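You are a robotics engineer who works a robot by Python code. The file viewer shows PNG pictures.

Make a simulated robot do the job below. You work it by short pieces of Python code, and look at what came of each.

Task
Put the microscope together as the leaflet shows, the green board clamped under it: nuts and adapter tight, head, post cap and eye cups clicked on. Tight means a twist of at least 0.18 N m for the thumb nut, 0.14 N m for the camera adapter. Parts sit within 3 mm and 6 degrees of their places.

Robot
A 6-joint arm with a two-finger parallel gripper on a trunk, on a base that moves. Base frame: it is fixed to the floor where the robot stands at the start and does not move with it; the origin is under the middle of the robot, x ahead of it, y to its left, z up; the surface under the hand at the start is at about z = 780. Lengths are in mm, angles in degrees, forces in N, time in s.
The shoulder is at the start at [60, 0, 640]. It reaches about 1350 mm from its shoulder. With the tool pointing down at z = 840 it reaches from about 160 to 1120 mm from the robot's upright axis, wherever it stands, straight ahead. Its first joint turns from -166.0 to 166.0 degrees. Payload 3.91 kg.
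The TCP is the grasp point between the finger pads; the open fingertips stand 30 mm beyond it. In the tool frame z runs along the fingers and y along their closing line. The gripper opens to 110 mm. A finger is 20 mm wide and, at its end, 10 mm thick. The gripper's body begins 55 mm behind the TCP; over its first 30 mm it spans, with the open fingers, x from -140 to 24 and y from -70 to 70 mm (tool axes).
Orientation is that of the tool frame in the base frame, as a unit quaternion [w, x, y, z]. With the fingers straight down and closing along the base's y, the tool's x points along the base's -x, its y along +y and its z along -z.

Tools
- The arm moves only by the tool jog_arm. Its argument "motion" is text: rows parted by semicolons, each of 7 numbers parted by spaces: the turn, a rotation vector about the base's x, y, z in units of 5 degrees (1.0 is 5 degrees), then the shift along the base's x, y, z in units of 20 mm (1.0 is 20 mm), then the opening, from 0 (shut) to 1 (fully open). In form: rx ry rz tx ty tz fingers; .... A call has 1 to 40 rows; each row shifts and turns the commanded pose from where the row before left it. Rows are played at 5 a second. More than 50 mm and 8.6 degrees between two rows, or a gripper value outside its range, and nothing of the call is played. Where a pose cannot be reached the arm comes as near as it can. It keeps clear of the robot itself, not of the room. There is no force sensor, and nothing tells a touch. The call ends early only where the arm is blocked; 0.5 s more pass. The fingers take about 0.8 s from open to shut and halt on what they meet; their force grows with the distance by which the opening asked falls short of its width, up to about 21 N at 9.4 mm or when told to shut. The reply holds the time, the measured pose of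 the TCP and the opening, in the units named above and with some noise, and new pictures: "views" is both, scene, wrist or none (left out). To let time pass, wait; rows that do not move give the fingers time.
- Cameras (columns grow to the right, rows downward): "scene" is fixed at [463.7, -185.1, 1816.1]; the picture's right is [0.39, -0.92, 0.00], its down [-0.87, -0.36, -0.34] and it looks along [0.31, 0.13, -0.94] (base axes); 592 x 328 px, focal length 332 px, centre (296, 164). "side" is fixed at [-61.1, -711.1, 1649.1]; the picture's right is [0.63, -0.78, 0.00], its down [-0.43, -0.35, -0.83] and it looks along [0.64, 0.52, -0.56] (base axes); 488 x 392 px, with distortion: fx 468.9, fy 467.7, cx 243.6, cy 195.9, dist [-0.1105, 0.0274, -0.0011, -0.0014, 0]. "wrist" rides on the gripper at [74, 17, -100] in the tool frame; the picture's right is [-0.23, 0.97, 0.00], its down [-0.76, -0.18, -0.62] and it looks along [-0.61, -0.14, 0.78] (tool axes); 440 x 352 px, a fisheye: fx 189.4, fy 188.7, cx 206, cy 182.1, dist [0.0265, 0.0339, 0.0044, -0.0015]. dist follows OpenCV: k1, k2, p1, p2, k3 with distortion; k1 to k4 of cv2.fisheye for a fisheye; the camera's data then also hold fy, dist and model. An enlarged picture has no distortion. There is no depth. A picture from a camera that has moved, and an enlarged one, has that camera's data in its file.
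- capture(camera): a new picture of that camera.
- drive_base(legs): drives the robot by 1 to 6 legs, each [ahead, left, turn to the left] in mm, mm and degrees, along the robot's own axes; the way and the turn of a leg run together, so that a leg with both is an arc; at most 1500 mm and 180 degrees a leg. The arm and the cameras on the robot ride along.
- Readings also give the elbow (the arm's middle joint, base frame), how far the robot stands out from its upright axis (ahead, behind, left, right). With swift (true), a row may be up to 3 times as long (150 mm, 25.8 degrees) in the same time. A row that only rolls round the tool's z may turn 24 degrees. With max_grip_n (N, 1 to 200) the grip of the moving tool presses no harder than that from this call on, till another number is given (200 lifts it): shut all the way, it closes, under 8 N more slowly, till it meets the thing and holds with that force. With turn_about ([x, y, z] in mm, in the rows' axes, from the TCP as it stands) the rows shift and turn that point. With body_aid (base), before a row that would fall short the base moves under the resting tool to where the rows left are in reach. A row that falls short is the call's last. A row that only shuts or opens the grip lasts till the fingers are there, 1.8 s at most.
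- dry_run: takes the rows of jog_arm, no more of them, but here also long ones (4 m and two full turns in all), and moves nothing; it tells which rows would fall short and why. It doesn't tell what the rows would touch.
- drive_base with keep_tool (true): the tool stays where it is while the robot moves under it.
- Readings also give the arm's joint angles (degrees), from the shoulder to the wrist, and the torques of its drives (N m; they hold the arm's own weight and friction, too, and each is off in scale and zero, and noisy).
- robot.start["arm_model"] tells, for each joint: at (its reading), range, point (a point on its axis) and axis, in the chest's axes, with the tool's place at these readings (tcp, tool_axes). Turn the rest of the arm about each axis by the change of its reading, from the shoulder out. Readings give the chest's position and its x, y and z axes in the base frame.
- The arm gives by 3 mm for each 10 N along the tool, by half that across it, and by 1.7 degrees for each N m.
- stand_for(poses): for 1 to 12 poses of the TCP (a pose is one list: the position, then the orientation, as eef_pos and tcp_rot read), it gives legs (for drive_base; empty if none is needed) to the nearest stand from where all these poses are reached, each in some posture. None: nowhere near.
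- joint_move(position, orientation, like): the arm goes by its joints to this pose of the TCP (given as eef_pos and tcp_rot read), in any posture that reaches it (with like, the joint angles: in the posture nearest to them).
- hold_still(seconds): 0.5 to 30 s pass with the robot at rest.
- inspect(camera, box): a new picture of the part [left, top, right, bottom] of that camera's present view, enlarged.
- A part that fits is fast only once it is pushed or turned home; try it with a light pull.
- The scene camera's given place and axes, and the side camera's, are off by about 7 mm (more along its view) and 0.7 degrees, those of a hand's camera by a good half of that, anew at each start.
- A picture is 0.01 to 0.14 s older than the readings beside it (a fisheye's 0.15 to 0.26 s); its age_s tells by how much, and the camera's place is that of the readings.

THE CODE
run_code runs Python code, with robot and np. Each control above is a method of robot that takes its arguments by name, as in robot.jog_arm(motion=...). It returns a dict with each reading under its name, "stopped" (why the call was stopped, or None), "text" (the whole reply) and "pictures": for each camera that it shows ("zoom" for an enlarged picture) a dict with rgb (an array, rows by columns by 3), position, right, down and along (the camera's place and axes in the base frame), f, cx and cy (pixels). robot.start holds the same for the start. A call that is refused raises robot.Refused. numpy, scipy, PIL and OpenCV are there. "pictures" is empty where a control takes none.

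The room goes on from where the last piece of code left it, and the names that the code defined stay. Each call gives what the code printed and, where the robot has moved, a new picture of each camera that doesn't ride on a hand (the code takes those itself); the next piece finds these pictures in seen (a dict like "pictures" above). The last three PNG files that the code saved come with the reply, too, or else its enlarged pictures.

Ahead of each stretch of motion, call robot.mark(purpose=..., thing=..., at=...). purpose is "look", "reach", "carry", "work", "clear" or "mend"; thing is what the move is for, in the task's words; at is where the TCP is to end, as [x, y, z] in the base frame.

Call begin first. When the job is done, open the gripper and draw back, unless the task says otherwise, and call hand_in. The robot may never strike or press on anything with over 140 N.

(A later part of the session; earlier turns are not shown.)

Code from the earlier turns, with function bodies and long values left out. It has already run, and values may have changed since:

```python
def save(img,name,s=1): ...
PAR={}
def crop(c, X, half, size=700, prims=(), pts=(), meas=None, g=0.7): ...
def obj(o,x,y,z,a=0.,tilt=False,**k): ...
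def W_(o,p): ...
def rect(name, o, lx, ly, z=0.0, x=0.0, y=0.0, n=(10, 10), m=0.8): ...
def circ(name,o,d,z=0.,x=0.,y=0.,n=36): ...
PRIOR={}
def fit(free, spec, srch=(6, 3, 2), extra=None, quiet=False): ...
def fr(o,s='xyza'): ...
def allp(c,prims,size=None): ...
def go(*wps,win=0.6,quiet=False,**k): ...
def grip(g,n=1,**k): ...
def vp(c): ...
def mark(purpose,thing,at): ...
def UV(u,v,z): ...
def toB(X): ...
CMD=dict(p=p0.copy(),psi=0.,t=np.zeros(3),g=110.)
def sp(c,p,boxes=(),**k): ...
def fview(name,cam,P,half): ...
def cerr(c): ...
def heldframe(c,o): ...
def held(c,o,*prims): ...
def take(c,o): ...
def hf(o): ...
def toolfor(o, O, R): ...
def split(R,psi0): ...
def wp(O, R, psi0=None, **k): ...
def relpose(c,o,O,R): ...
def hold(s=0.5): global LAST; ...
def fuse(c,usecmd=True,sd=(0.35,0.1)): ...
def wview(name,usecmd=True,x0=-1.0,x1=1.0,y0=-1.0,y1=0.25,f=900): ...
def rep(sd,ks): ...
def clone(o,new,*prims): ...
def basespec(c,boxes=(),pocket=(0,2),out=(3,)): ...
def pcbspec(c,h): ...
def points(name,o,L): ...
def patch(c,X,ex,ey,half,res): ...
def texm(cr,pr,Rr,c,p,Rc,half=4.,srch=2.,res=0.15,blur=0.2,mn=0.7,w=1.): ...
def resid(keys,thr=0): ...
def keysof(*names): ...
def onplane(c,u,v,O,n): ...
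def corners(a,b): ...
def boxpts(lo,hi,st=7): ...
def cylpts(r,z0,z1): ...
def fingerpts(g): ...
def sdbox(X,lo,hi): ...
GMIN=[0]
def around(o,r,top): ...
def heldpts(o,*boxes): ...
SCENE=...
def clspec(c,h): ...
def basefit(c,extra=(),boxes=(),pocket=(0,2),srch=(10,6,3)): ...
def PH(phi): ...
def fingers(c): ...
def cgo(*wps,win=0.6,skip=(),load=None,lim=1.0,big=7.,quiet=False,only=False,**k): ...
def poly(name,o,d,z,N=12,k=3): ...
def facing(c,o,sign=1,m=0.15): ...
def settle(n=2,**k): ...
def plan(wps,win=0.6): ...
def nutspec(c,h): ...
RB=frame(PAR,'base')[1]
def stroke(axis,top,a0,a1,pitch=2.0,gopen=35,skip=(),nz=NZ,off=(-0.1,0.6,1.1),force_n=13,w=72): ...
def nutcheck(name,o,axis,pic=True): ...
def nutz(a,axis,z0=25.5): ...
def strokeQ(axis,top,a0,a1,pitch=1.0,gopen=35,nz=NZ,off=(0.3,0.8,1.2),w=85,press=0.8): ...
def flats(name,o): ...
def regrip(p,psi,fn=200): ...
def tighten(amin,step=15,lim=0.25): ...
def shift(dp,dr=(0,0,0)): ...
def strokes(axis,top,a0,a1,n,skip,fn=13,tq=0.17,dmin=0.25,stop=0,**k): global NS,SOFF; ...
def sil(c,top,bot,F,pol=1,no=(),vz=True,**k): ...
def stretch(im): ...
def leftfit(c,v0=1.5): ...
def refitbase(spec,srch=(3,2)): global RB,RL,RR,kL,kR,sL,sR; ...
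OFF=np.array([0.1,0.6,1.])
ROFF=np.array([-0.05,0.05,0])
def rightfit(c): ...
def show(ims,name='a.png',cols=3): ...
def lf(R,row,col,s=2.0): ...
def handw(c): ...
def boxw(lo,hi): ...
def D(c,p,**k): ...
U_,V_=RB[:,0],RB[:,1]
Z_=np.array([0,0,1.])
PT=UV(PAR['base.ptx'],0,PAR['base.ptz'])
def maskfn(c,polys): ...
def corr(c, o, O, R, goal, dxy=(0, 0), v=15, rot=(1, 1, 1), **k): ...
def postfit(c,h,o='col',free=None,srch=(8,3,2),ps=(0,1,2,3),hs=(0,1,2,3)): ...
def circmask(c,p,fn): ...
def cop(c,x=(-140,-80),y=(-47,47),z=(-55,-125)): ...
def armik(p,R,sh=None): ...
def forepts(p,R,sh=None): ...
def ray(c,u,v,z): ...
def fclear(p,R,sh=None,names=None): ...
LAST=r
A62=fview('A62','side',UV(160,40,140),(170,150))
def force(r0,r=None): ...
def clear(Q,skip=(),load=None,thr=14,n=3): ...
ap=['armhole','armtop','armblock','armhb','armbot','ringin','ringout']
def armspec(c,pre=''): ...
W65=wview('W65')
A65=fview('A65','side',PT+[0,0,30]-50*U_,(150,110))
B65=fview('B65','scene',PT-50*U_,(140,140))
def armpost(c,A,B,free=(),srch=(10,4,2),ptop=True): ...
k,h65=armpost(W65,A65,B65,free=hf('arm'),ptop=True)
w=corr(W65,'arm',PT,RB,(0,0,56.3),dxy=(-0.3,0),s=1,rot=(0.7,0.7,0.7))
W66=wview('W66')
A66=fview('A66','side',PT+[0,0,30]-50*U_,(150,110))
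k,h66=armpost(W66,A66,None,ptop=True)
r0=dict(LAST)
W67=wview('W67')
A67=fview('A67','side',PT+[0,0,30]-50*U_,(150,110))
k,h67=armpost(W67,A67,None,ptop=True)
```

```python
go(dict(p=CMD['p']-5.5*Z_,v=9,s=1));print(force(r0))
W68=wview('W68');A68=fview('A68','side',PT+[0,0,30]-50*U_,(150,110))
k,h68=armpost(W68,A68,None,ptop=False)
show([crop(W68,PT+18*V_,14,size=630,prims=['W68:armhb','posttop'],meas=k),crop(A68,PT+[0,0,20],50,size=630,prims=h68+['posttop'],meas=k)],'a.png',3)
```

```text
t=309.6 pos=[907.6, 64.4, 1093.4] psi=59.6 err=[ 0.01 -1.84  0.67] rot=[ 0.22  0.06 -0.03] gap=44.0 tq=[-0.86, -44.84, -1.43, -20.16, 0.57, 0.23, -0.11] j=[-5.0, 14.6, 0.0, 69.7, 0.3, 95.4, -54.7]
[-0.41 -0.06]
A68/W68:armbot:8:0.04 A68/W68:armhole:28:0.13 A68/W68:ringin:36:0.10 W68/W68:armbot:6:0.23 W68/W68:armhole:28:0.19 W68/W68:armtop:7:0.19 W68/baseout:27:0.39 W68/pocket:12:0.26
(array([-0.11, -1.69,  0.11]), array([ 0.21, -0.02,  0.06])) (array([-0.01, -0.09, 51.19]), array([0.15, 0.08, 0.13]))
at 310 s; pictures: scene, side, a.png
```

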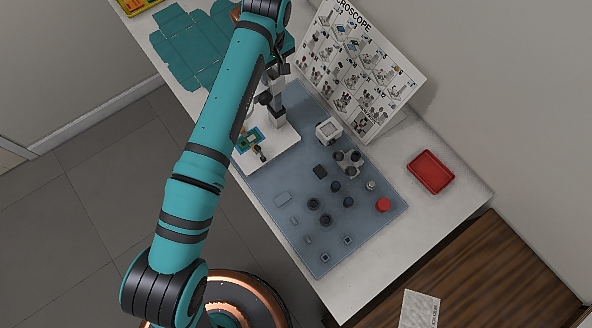

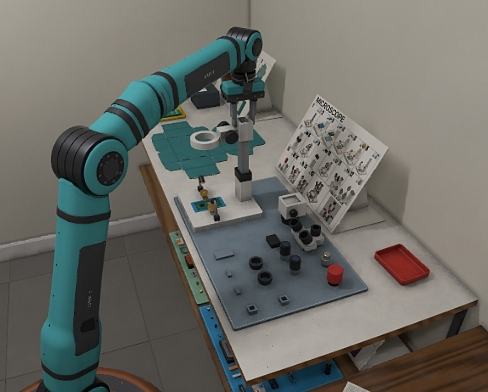

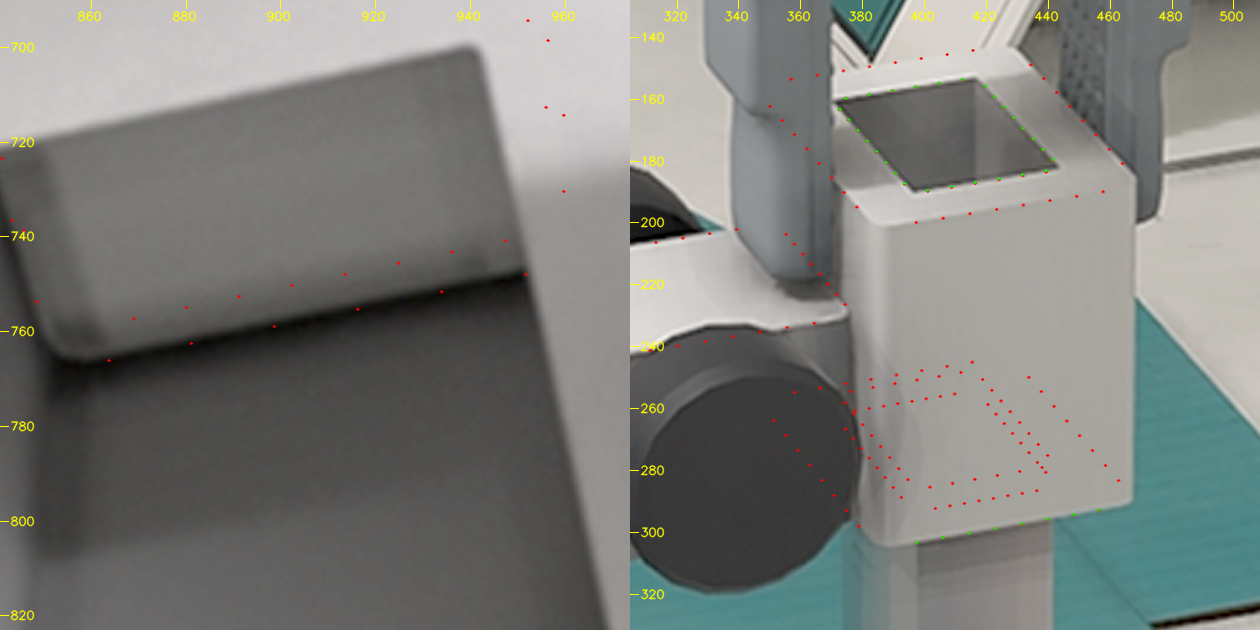

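```python
mark('carry','focus arm',CMD['p']-114*Z_)
go(dict(p=CMD['p']-15*Z_,v=25),dict(p=CMD['p']-100*Z_,v=55),dict(p=CMD['p']-110*Z_,v=25,s=1));hold(0.5);r0=dict(LAST)
A69=fview('A69','side',UV(60,0,170),(150,120));B69=fview('B69','scene',UV(60,0,130),(140,140))
obj('aw',*UV(117.1,0,161),a=PAR['base.a'],tilt=True)
rect('awbot','aw',44,56,z=-55,n=(8,8),m=0.7);circ('awri','aw','arm.ri',z='arm.rz',x='arm.rx');circ('awro','aw','arm.ro',z='arm.rz',x='arm.rx')
k=fit(['aw.z'],[D(A69,'awri',pol=1,thr=3),D(A69,'awbot',sides=[3],thr=3)],srch=(5,2));print(toB(W_('aw',(0,0,-55))))
show([crop(A69,UV(70,0,170),120,size=1000,prims=['awbot','awri','posttop','colT'],meas=k)],'a.png',3)
```

```text
t=312.9 pos=[908.1, 64.8, 982.7] psi=59.6 err=[ 0.51 -1.44 -0.03] rot=[ 0.06  0.1  -0.03] gap=44.0 tq=[-1.51, -44.08, -0.99, -20.45, 0.46, 0.24, -0.02] j=[-5.0, 13.8, 0.0, 82.4, 0.3, 83.6, -54.7]
aw.z=967.43(0.08)
   res A69/awri:36:0.20 A69/awbot:8:0.28
[117.1    0.   105.45]
at 313 s; pictures: scene, side, a.png
```

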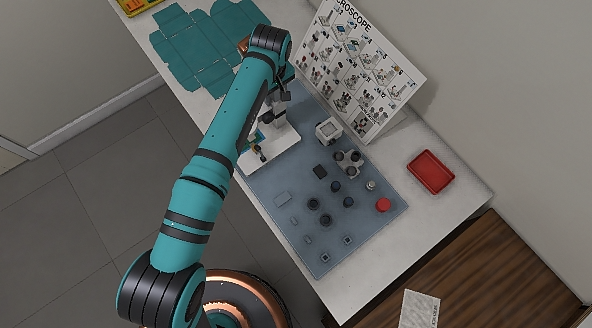

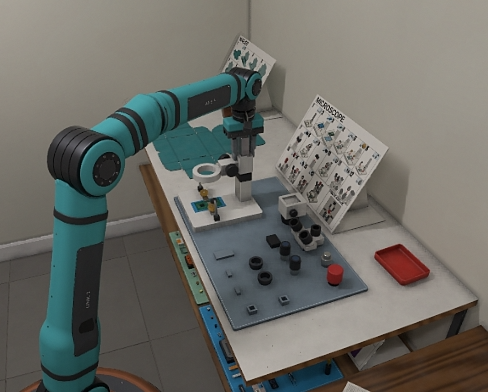

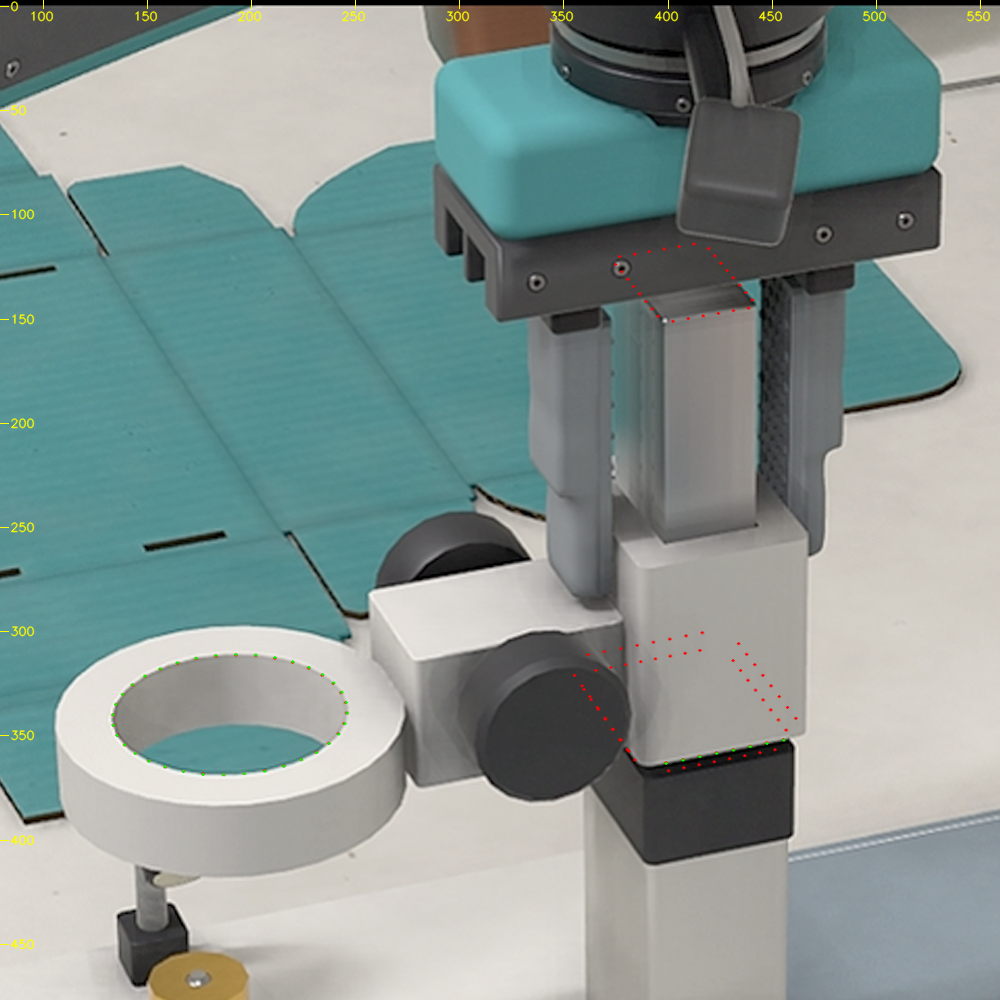

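```python
go(dict(p=CMD['p']-4.0*Z_,v=15,s=1));print(force(r0))
SCENE['armS']=([95,-28,101.7],[139.2,28,156.7]);SCENE['armB']=([41,-18,101],[95,18,137.5]);SCENE['armK']=([44,-40,101],[90,-19,146]);SCENE['armK2']=([44,19,101],[90,40,146]);SCENE['armR']=([-42,-42,101],[42,42,121.7])
OFF[:]=[0.2,-1.5,0.2];GMIN[0]=0
Ok=W_('cap',(0,0,0));Gk=Ok+[0,0,30.9-11.2];p0=CMD['p'].copy()
pa=[dict(g=58,T=0.4),dict(p=p0+[0,0,28],v=90),dict(p=p0+[0,0,34]-60*V_,v=140)]
pb=[dict(p=Gk+[0,0,150]-OFF,psi=PAR['cap.a']+90,t=-ROFF,g=46,v=170),dict(p=Gk+[0,0,40]-OFF,v=170),dict(p=Gk-OFF,v=60,s=1)]
CMD['g']=44.;Q=cgo(*pa,*pb,only=True);CMD['g']=0.
```

```text
t=314.8 pos=[907.8, 64.0, 978.6] psi=59.6 err=[ 0.21 -2.24 -0.13] rot=[ 0.22  0.06 -0.03] gap=44.0 tq=[-0.48, -44.2, -1.47, -20.55, 0.44, 0.22, -0.15] j=[-5.0, 13.8, 0.0, 82.9, 0.3, 83.1, -54.7]
[0.03 0.54]
clearance (21 rows): fingers-armS -0.8@0.3, fingers-mat 4.0@21.0, fingers-armB 5.8@0.3, fingers-cap 7.1@21.0, body-post 8.2@0.3, fingers-post 8.4@0.3, fingers-head 8.8@16.7, fingers-armK 8.9@3.0, fingers-armK2 9.0@3.0
forearm (120.4, 'post')
at 315 s; pictures: scene, side
```

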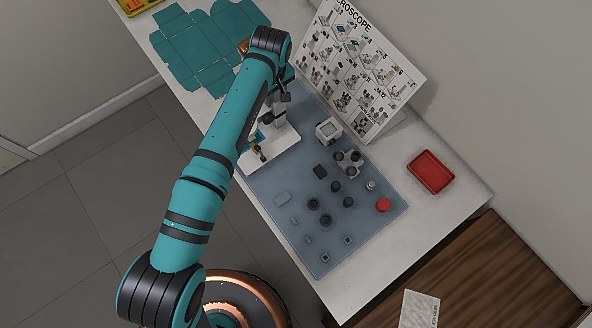

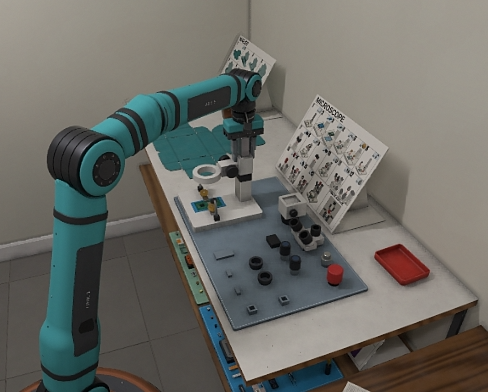

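```python
go(dict(p=CMD['p']-1.2*Z_,v=8,s=1));print(force(r0))
A70=fview('A70','side',UV(60,0,170),(150,120))
k=fit(['aw.z'],[D(A70,'awri',pol=1,thr=3),D(A70,'awbot',sides=[3],thr=3)],srch=(10,2));print(toB(W_('aw',(0,0,-55))))
```

```text
t=315.6 pos=[907.0, 65.2, 977.3] psi=59.6 err=[-0.59 -1.04 -0.23] rot=[ 0.06  0.1  -0.03] gap=44.0 tq=[-1.41, -43.72, -0.93, -20.65, 0.51, 0.36, -0.08] j=[-5.0, 13.8, 0.0, 82.9, 0.3, 83.0, -54.7]
[0.68 0.36]
aw.z=962.51(0.08)
   res A70/awri:36:0.21 A70/awbot:8:0.06
[117.1    0.   100.53]
at 316 s; pictures: scene, side, 1668_zoom.png, 1669_zoom.png, 1670_zoom.png
```

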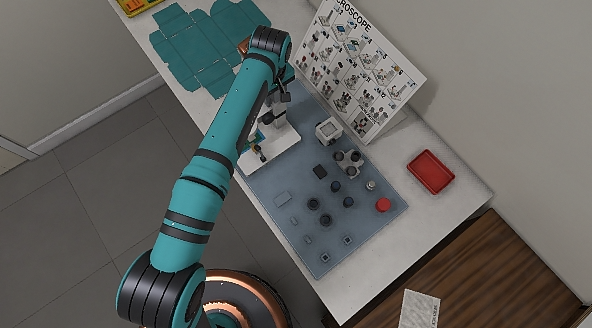

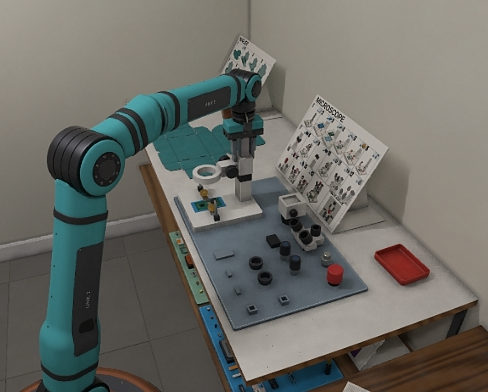

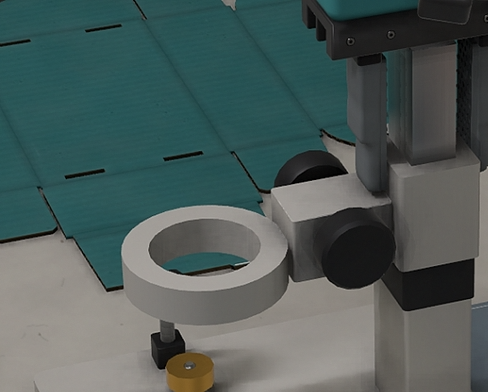

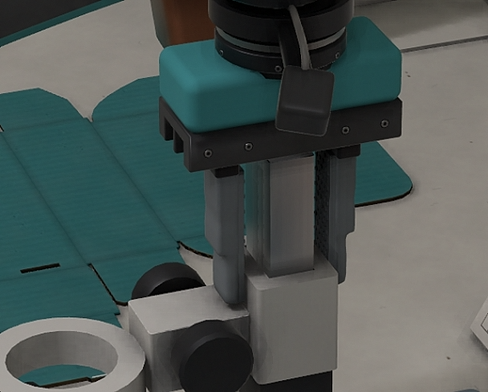

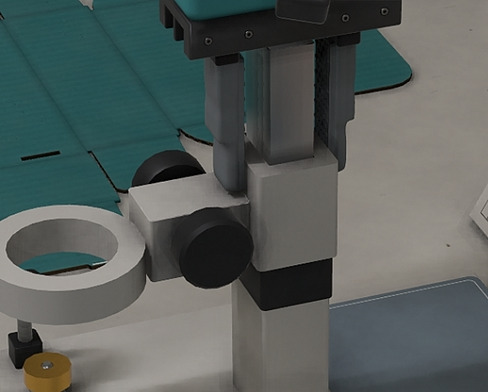

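```python
PAR['cw.z']=806.98+101
k=fit(['cw.z'],[D(A62,'cwb',sides=[2,3],pol=1,thr=4),D(A62,'cwt',sides=[1],pol=1,thr=6)],srch=(5,2));print(toB(W_('cw',(0,0,0))))
show([crop(A62,UV(117,0,90),40,size=800,prims=['cwb','cwt'],meas=k),crop(A70,UV(117,0,90),40,size=800,prims=['cwb','cwt','awbot'])],'a.png',2)
```

```text
cw.z=907.21(0.13)
   res A62/cwb:16:0.18 A62/cwt:2:0.34
[117.1    0.   100.23]
at 316 s; pictures: a.png
```

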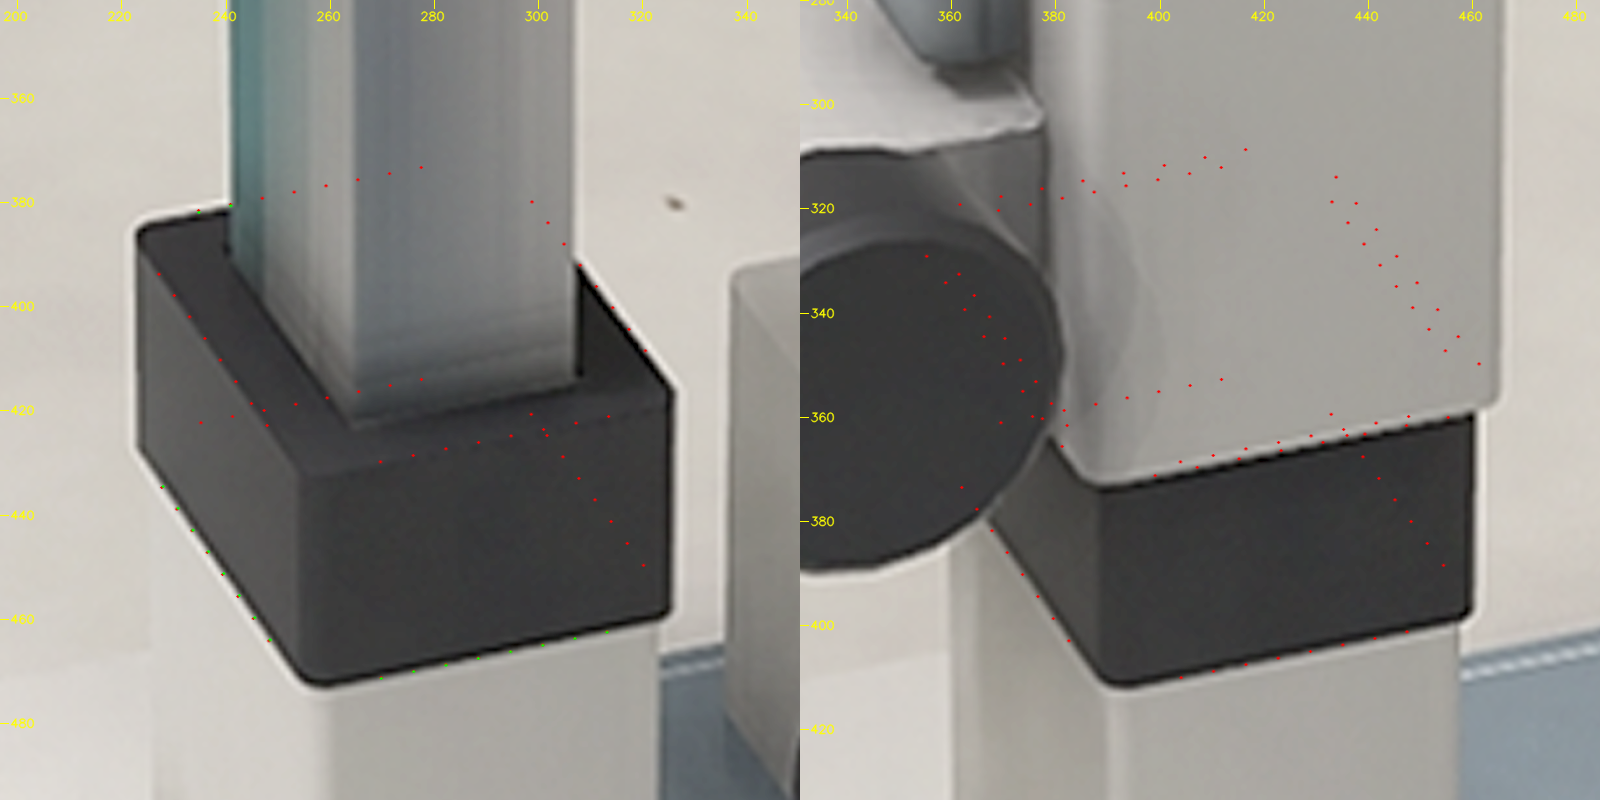

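```python
SCENE['housing']=([99,-24,0],[136,24,75]);SCENE['col']=([97,-26,75],[137.2,26,100.2])
SCENE['armS']=([95,-28,100],[139.2,28,155.2]);SCENE['armB']=([41,-18,100],[95,18,136]);SCENE['armK']=([44,-40,98],[90,-19,144]);SCENE['armK2']=([44,19,98],[90,40,144]);SCENE['armR']=([-42,-42,100],[42,42,120.2])
p0=CMD['p'].copy()
pa=[dict(g=58,T=0.4),dict(p=p0+[0,0,30],v=90),dict(p=p0+[0,0,36]-65*V_,v=140)]
mark('clear','focus arm',pa[-1]['p'])
go(*pa)
mark('reach','post cap',Gk)
cgo(*pb,big=5,lim=2)
hold(0.5)
W71=wview('W71');A71=fview('A71','side',UV(60,0,150),(150,120));B71=fview('B71','scene',UV(60,0,130),(140,140))
cp=['captop2','capbot']
show([crop(W71,Ok,45,size=800,prims=cp),crop(A71,UV(70,0,150),120,size=1000,prims=['awbot','awri','posttop'])],'a.png',2)
```

```text
t=317.9 pos=[875.8, 9.1, 1013.9] psi=59.6 err=[ 1.21 -1.15  0.37] rot=[ 0.43 -0.08 -0.03] gap=57.7 tq=[-0.87, -36.94, -1.33, -18.33, 0.35, 0.19, -0.03] j=[-0.7, 10.2, 0.0, 83.9, 0.4, 85.6, -59.0]
clearance (15 rows): fingers-mat 4.0@15.0, fingers-cap 7.1@15.0, fingers-head 8.8@10.7
forearm (162.3, 'post')
t=321.7 pos=[801.4, -131.3, 820.0] psi=59.4 err=[ 0.   -1.92  0.45] rot=[0.36 0.02 0.18] gap=45.9 tq=[-1.2, -33.59, -0.91, -17.09, 0.36, 0.17, -0.05] j=[11.8, 7.9, 0.0, 107.5, 0.4, 64.5, -71.7]
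at 322 s; pictures: scene, side, a.png
```

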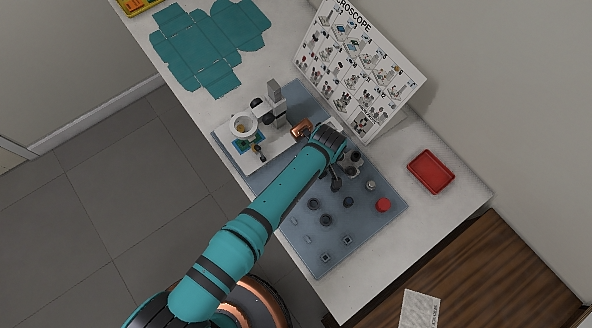

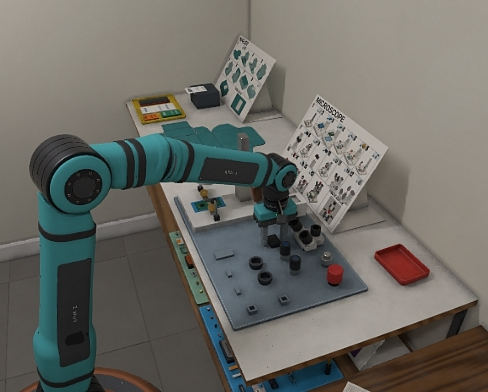

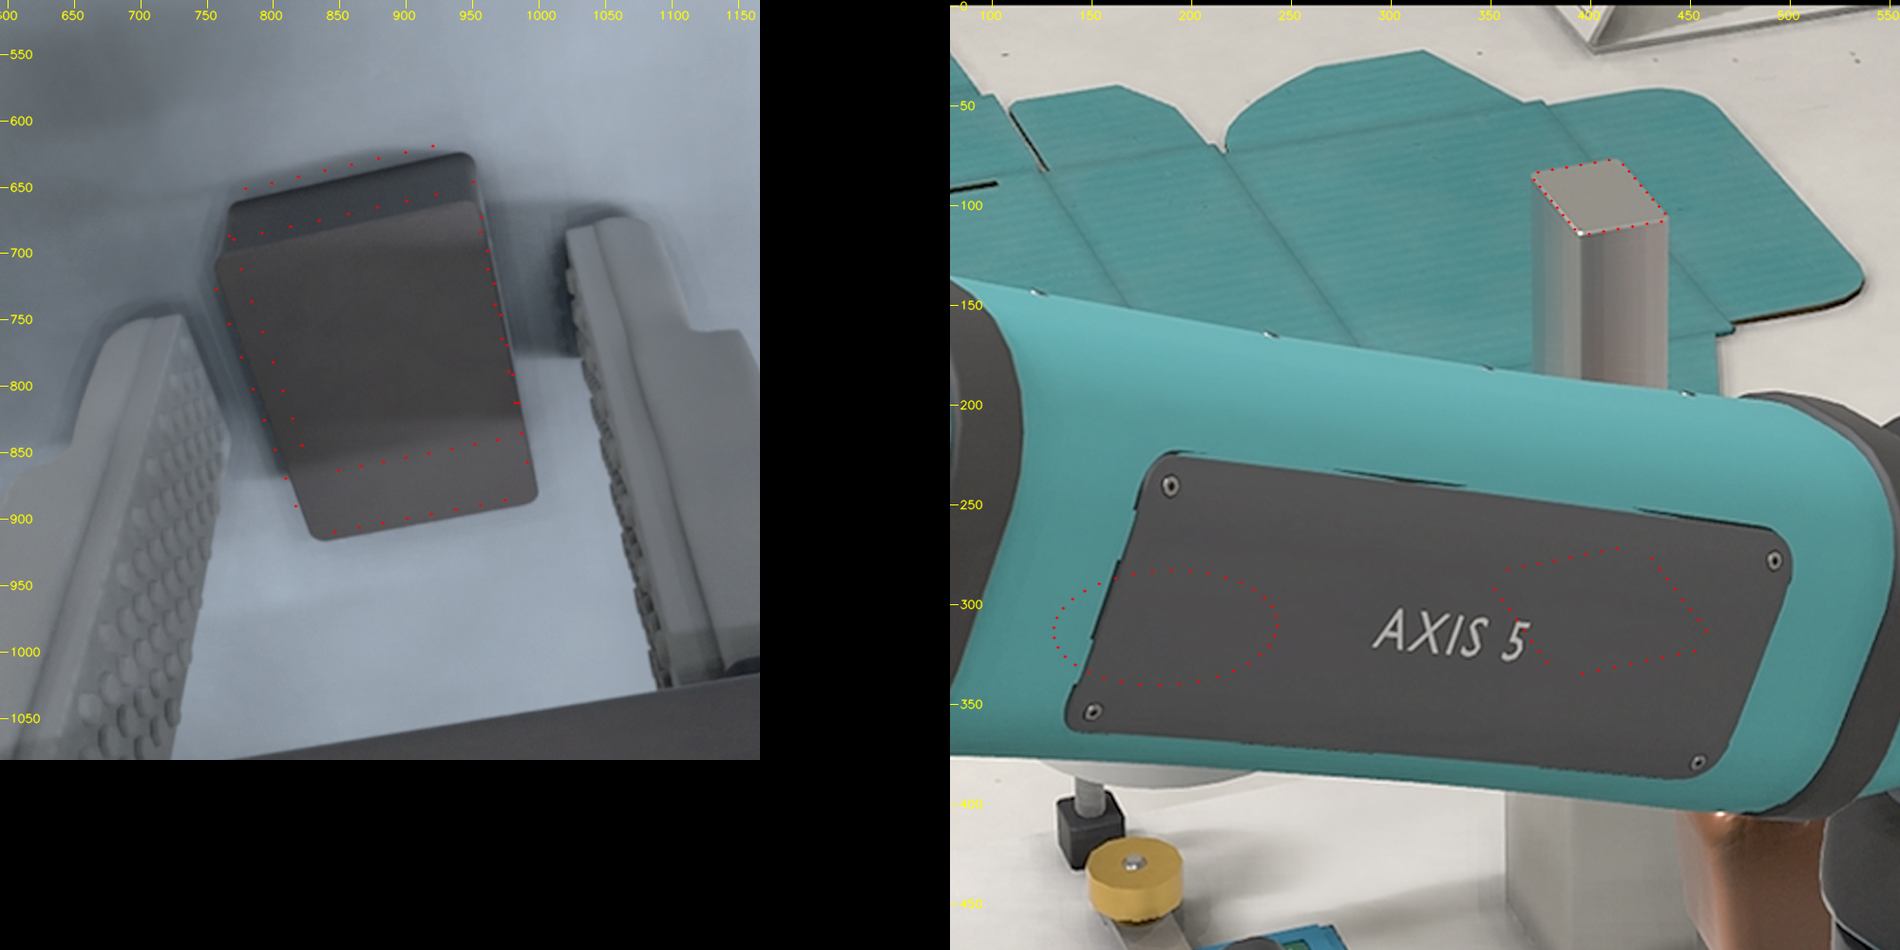

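```python
fuse(W71,usecmd=False,sd=(1.,0.12))
S=[D(W71,'captop2',sides=[0,1,2],pol=1,thr=3),D(W71,'capbot',sides=[3],pol=1,thr=3),D(W71,'captop',sides=[3],pol=-1,thr=1.5)]
k=fit(vp(W71),S,srch=(10,4,2),quiet=True);resid(k);print(cerr(W71))
take(W71,'cap');print({k_:round(v,2) for k_,v in PAR.items() if k_.startswith('capH.')})
grip(0,2);GMIN[0]=30;PAR['capH.y']=0.;PAR['capH.a']=-90.
OFF[:]=[-0.05,-1.65,0.5];ROFF[:]=[0.2,0.0,0.05]
ldk=heldpts('cap',([-15,-21,-13.5],[15,21,0]))
w=wp(*toolfor('cap',PT+[0,0,13.5+4],RB),psi0=59.5);print(w)
p0=CMD['p'].copy();up=p0.copy();up[2]=w['p'][2]+5
mark('carry','post cap',w['p'])
path=[dict(p=p0+[0,0,70],v=140),dict(p=up+95*V_,v=190),dict(w,p=w['p']+[0,0,14],v=150),dict(w,p=w['p']+[0,0,4],v=40),dict(w,v=10,s=1)]
SCENE.pop('cap')
cgo(*path,load=ldk,big=5,lim=-1.5)
hold(0.7);r0=dict(LAST)
W72=wview('W72');A72=fview('A72','side',PT-50*U_-20*Z_,(150,120));B72=fview('B72','scene',PT-50*U_-50*Z_,(140,140))
h72=held(W72,'cap','captop2','capbot','captop')
show([crop(W72,PT+[0,0,-30],90,size=950,prims=h72+['posttop','baseout','pocket']),crop(A72,PT+[0,0,0],50,size=950,prims=h72+['posttop'])],'a.png',2)
```

```text
W71/capbot:8:0.03 W71/captop:8:0.09 W71/captop2:18:0.10
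(array([-0.34, -2.33,  0.58]), array([0.4 , 0.03, 0.25]))
{'capH.x': 0.85, 'capH.y': -0.12, 'capH.z': -20.09, 'capH.a': -90.25, 'capH.p': np.float64(-0.21), 'capH.r': np.float64(-0.4)}
t=323.0 pos=[801.8, -130.8, 819.9] psi=59.4 err=[ 0.4  -1.42  0.35] rot=[0.4  0.18 0.18] gap=29.3 tq=[-1.06, -32.68, -1.25, -16.66, 0.44, 0.05, -0.11] j=[11.8, 7.9, 0.0, 107.4, 0.4, 64.6, -71.7]
{'p': array([ 907.9 ,   66.64, 1063.77]), 'psi': np.float64(59.437182499815606), 't': array([ 0.25, -0.02,  0.  ])}
clearance (19 rows): load-mat 1.9@0.3, load-post 4.6@19.0, fingers-mat 5.7@0.3, fingers-post 8.3@19.0
forearm (169.3, 'armK')
t=326.9 pos=[907.4, 65.6, 1063.3] psi=59.4 err=[-0.5  -1.04 -0.47] rot=[0.2  0.15 0.15] gap=29.3 tq=[-1.23, -40.74, -1.12, -17.37, 0.36, -0.03, -0.13] j=[-5.1, 14.3, 0.0, 73.2, 0.4, 92.3, -54.6]
at 328 s; pictures: scene, side, a.png
```

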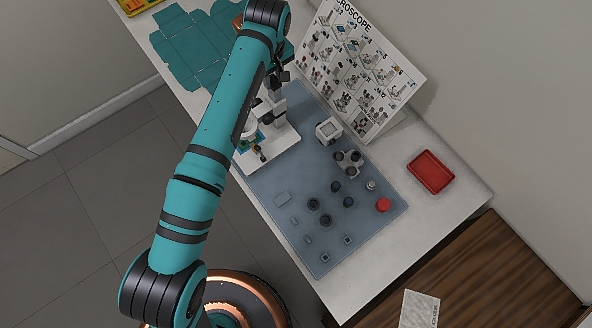

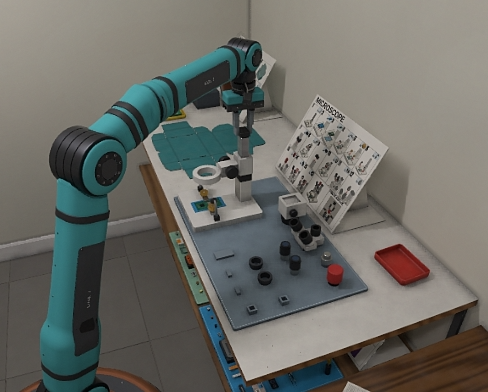

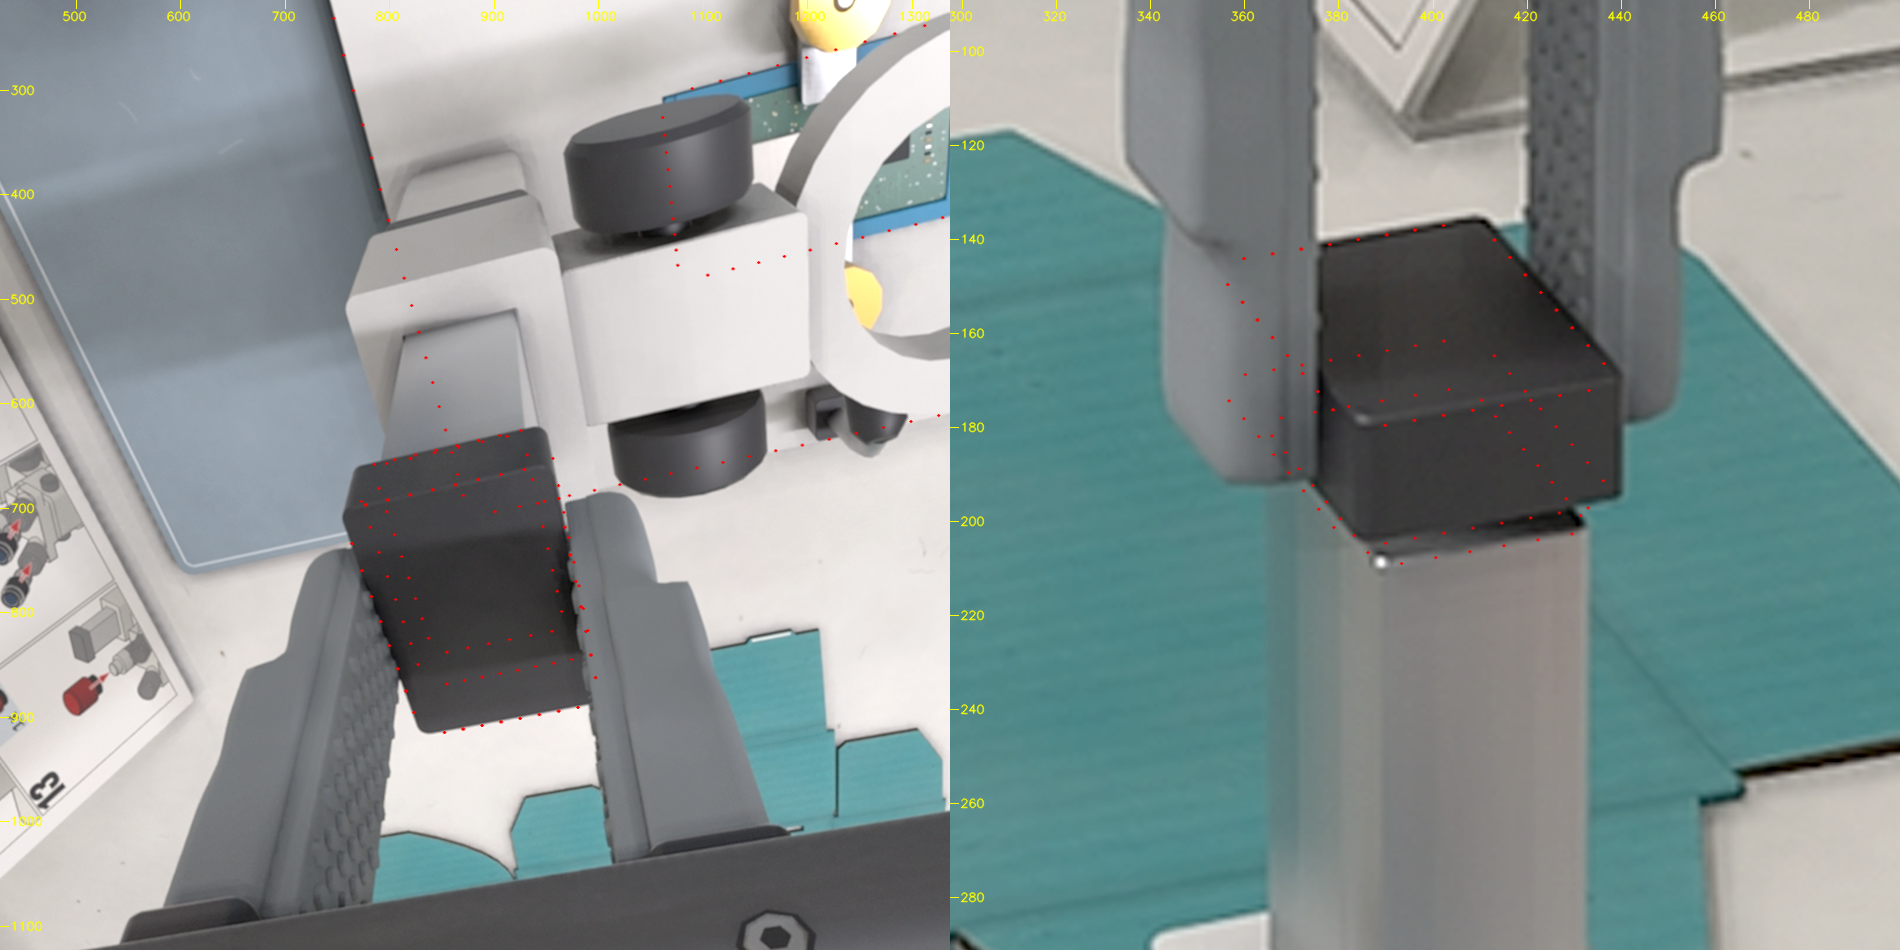

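```python
rect('awtop','aw','arm.l','arm.w',n=(8,8),m=0.7);rect('awhole','aw','arm.hl','arm.hw',n=(8,8),m=0.7);rect('awblock','aw','arm.bl','arm.bw',z='arm.bz',x='arm.bx',n=(10,8),m=0.75)
awp=['awtop','awhole','awblock','awri','awro','awbot']
PRIOR['aw.x']=(PAR['aw.x'],0.3);PRIOR['aw.y']=(PAR['aw.y'],0.3);PRIOR['aw.r']=(0,0.4);PRIOR['aw.p']=(0,0.6)
fuse(W72,usecmd=True,sd=(1.,0.12))
n='W72:'
bxm=[('base',(93,-30,0),(141,30,156)),('base',(38,-42,98),(97,42,146)),('base',(-45,-44,98),(42,44,121)),('base',(100,-23,100),(134,23,240)),('base',(-16,-96,0),(16,-10,72))]
def awspec(c,boxes=()):
    return [sp(c,'awri',boxes,pol=1,thr=4),sp(c,'awblock',boxes,sides=[1],pol=-1,thr=4),sp(c,'awtop',boxes,sides=[0,3],pol=-1,thr=3),sp(c,'baseout',bxm,sides=[0,1,2,3],thr=2.),sp(c,'pocket',bxm,sides=[0,2,3],pol=1,thr=4)]
def capspec(c,A):
    n=c['name']+':'
    return [D(c,n+'captop2',sides=[1],pol=1,thr=4),D(c,n+'capbot',sides=[3],pol=1,thr=4),D(c,n+'captop',sides=[0],pol=1,thr=6),
      D(A,n+'captop2',sides=[1],pol=1,thr=8),D(A,n+'capbot',sides=[2],pol=1,thr=5),D(A,n+'captop',sides=[3],pol=-1,thr=1.)]
pbox=[('base',(100,-23,157),(134,23,240))]
S=awspec(W72,pbox)+[D(A72,'awri',pol=1,thr=4),D(A72,'awbot',sides=[3],thr=4),D(B71,'awri',pol=1,thr=4),D(B71,'awro',pol=-1,thr=4),D(A72,'awblock',sides=[2,3],pol=-1,thr=3)]+capspec(W72,A72)
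k=fit(vp(W72)+fr('aw','xyzapr')+['capH.x','capH.y','capH.z'],S,srch=(6,3,2));print(cerr(W72),relpose(W72,'cap',PT,RB),toB(W_('aw',(0,0,0))),toB(W_('aw',(-117,0,-35.14))))
show([crop(W72,PT+[0,0,-50]-40*U_,110,size=950,prims=h72+awp+['posttop','baseout','pocket'],meas=k),crop(A72,PT+[0,0,0],30,size=950,prims=h72+['posttop'],meas=k)],'a.png',2)
```

```text
W72_0=0.17(0.32)  W72_1=-0.21(0.26)  W72_2=-0.04(0.12)  W72_3=0.03(0.04)  W72_4=-0.06(0.05)  W72_5=0.13(0.05)  aw.x=907.97(0.12)  aw.y=66.17(0.12)  aw.z=961.97(0.16)  aw.a=-30.35(0.08)  aw.p=-0.45(0.08)  aw.r=0.15(0.12)  capH.x=0.50(0.09)  capH.y=-0.06(0.07)  capH.z=-19.84(0.16)
   res W72/awri:34:0.30 W72/awblock:10:0.50 W72/awtop:9:0.08 W72/baseout:21:0.19 A72/awri:36:0.14 A72/awbot:8:0.15 B71/awri:35:0.14 B71/awro:31:0.15 A72/awblock:15:0.29 W72/W72:captop2:8:0.47 W72/W72:capbot:8:0.19 W72/W72:captop:8:0.53 A72/W72:captop2:5:0.66 A72/W72:capbot:4:1.27 A72/W72:captop:8:0.24
(array([ 0.18, -0.21,  0.15]), array([0.12, 0.01, 0.26])) (array([-0.46,  0.98, 17.39]), array([-0.08, -0.03,  0.21])) [116.66   0.09 154.99] [ -0.06  -0.15 118.94]
at 328 s; pictures: a.png
```

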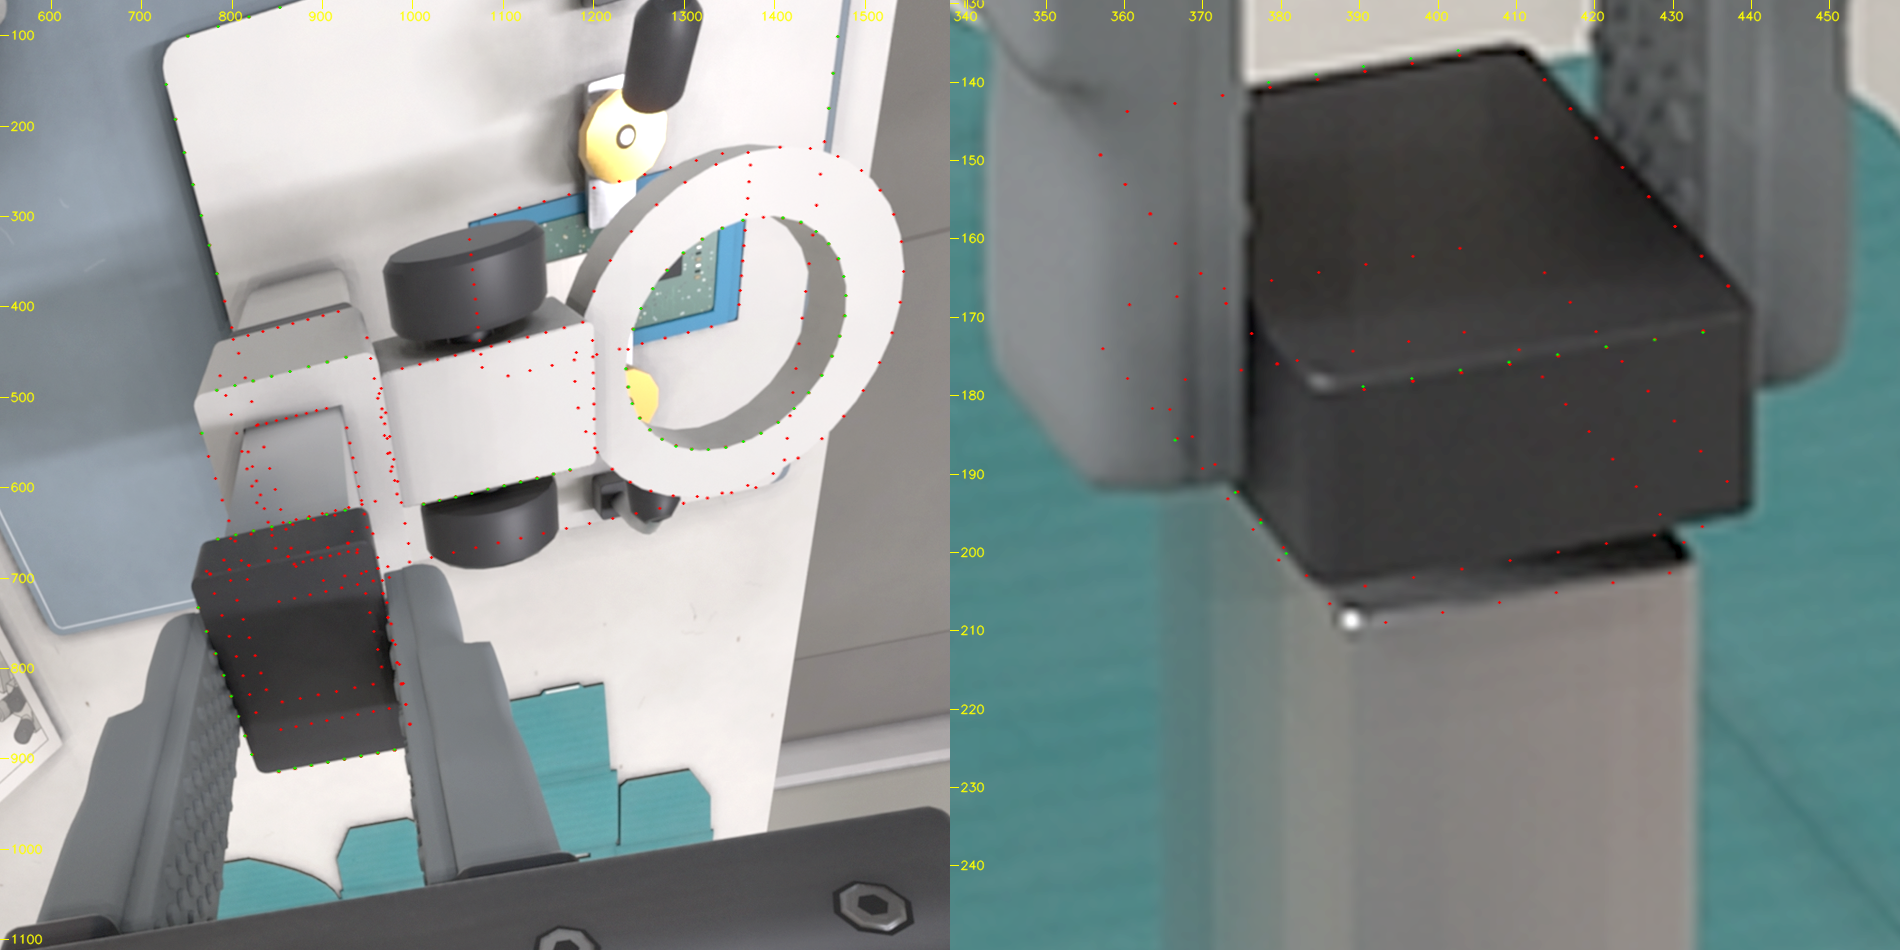

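```python
def capfit(c,A,free=()):
    fuse(c,usecmd=False,sd=(1.,0.12));h=held(c,'cap','captop2','capbot','captop')
    k=fit(vp(c)+list(free),awspec(c,pbox)+capspec(c,A),srch=(8,3,2),quiet=True);resid(k);print(cerr(c),relpose(c,'cap',PT,RB));return k,h
go(dict(p=CMD['p']+[-0.05,-0.5,-2.8],psi=CMD['psi']-0.15,v=7,s=1));hold(0.6);r0=dict(LAST)
W73=wview('W73');A73=fview('A73','side',PT,(60,60))
k,h73=capfit(W73,A73)
show([crop(W73,PT+[0,0,-20],50,size=800,prims=h73+awp,meas=k),crop(A73,PT+[0,0,0],30,size=800,prims=h73+['posttop'],meas=k)],'a.png',2)
```

```text
t=330.0 pos=[907.2, 66.2, 1060.1] psi=59.3 err=[-0.65  0.06 -0.87] rot=[ 0.05  0.19 -0.21] gap=29.3 tq=[-0.28, -41.53, -1.52, -17.44, 0.33, 0.1, -0.2] j=[-5.1, 14.2, 0.0, 73.7, 0.3, 91.9, -54.1]
A73/W73:capbot:4:0.95 A73/W73:captop:8:0.16 A73/W73:captop2:5:0.53 W73/W73:capbot:8:0.17 W73/W73:captop:8:0.56 W73/W73:captop2:8:0.48 W73/awblock:10:0.47 W73/awri:34:0.31 W73/awtop:9:0.06 W73/baseout:21:0.24
(array([-0.32, -0.23, -0.69]), array([ 0.12,  0.08, -0.08])) (array([-0.69,  0.24, 13.75]), array([-0.11,  0.03, -0.28]))
at 331 s; pictures: scene, side, a.png
```

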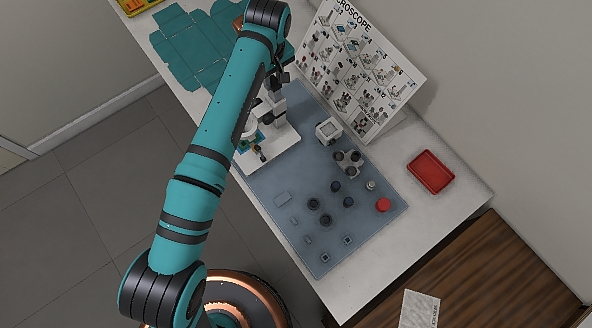

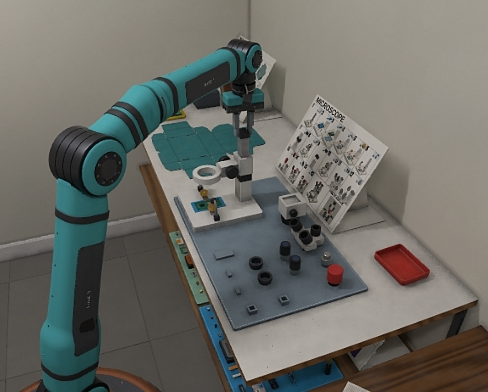

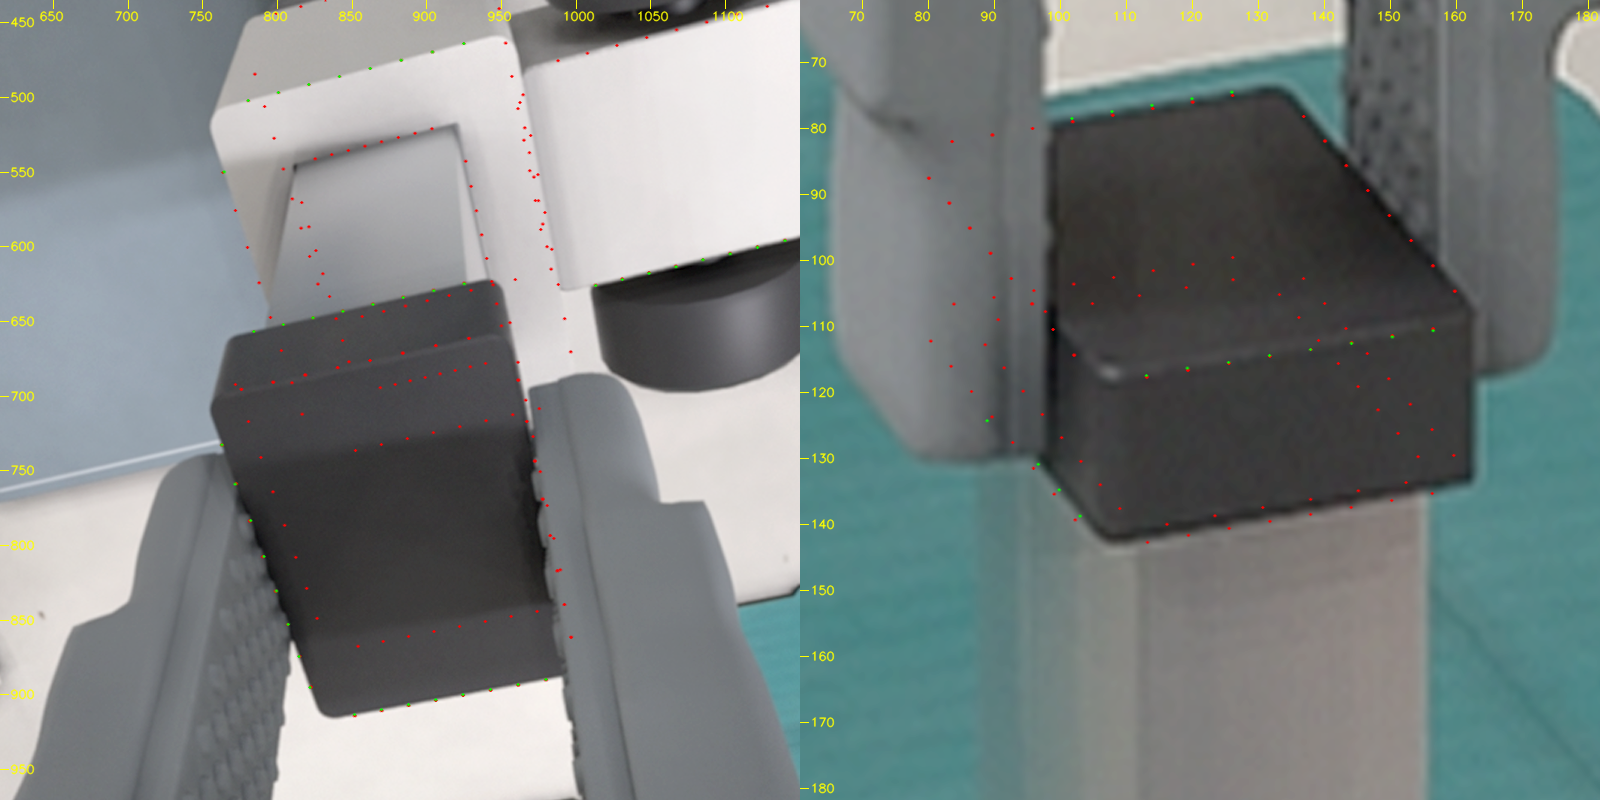

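```python
go(dict(p=CMD['p']+0.45*U_-0.1*V_,T=0.2),dict(p=CMD['p']+0.45*U_-0.1*V_-4.5*Z_,v=8,s=1));print(force(r0))
W74=wview('W74');A74=fview('A74','side',PT,(60,60))
k,h74=capfit(W74,A74)
show([crop(W74,PT+[0,0,-20],50,size=800,prims=h74+awp,meas=k),crop(A74,PT+[0,0,0],30,size=800,prims=h74+['posttop'],meas=k)],'a.png',2)
```

```text
t=332.3 pos=[908.6, 64.3, 1057.5] psi=59.3 err=[ 0.41 -1.52  1.03] rot=[ 0.2   0.15 -0.11] gap=29.3 tq=[-0.32, -38.46, -1.26, -16.43, 0.1, 0.01, -0.11] j=[-5.0, 14.2, 0.0, 74.1, 0.4, 91.5, -54.3]
[3.09 1.64]
A74/W74:capbot:4:0.86 A74/W74:captop:7:0.15 A74/W74:captop2:5:0.58 W74/W74:capbot:8:0.17 W74/W74:captop:8:0.56 W74/W74:captop2:8:0.49 W74/awblock:10:0.45 W74/awri:34:0.28 W74/awtop:9:0.10 W74/baseout:21:0.19
(array([-0.34, -0.81,  0.63]), array([ 0.22, -0.02, -0.03])) (array([ 0.05, -0.32, 10.57]), array([ 0.03, -0.01, -0.23]))
at 332 s; pictures: scene, side, a.png
```

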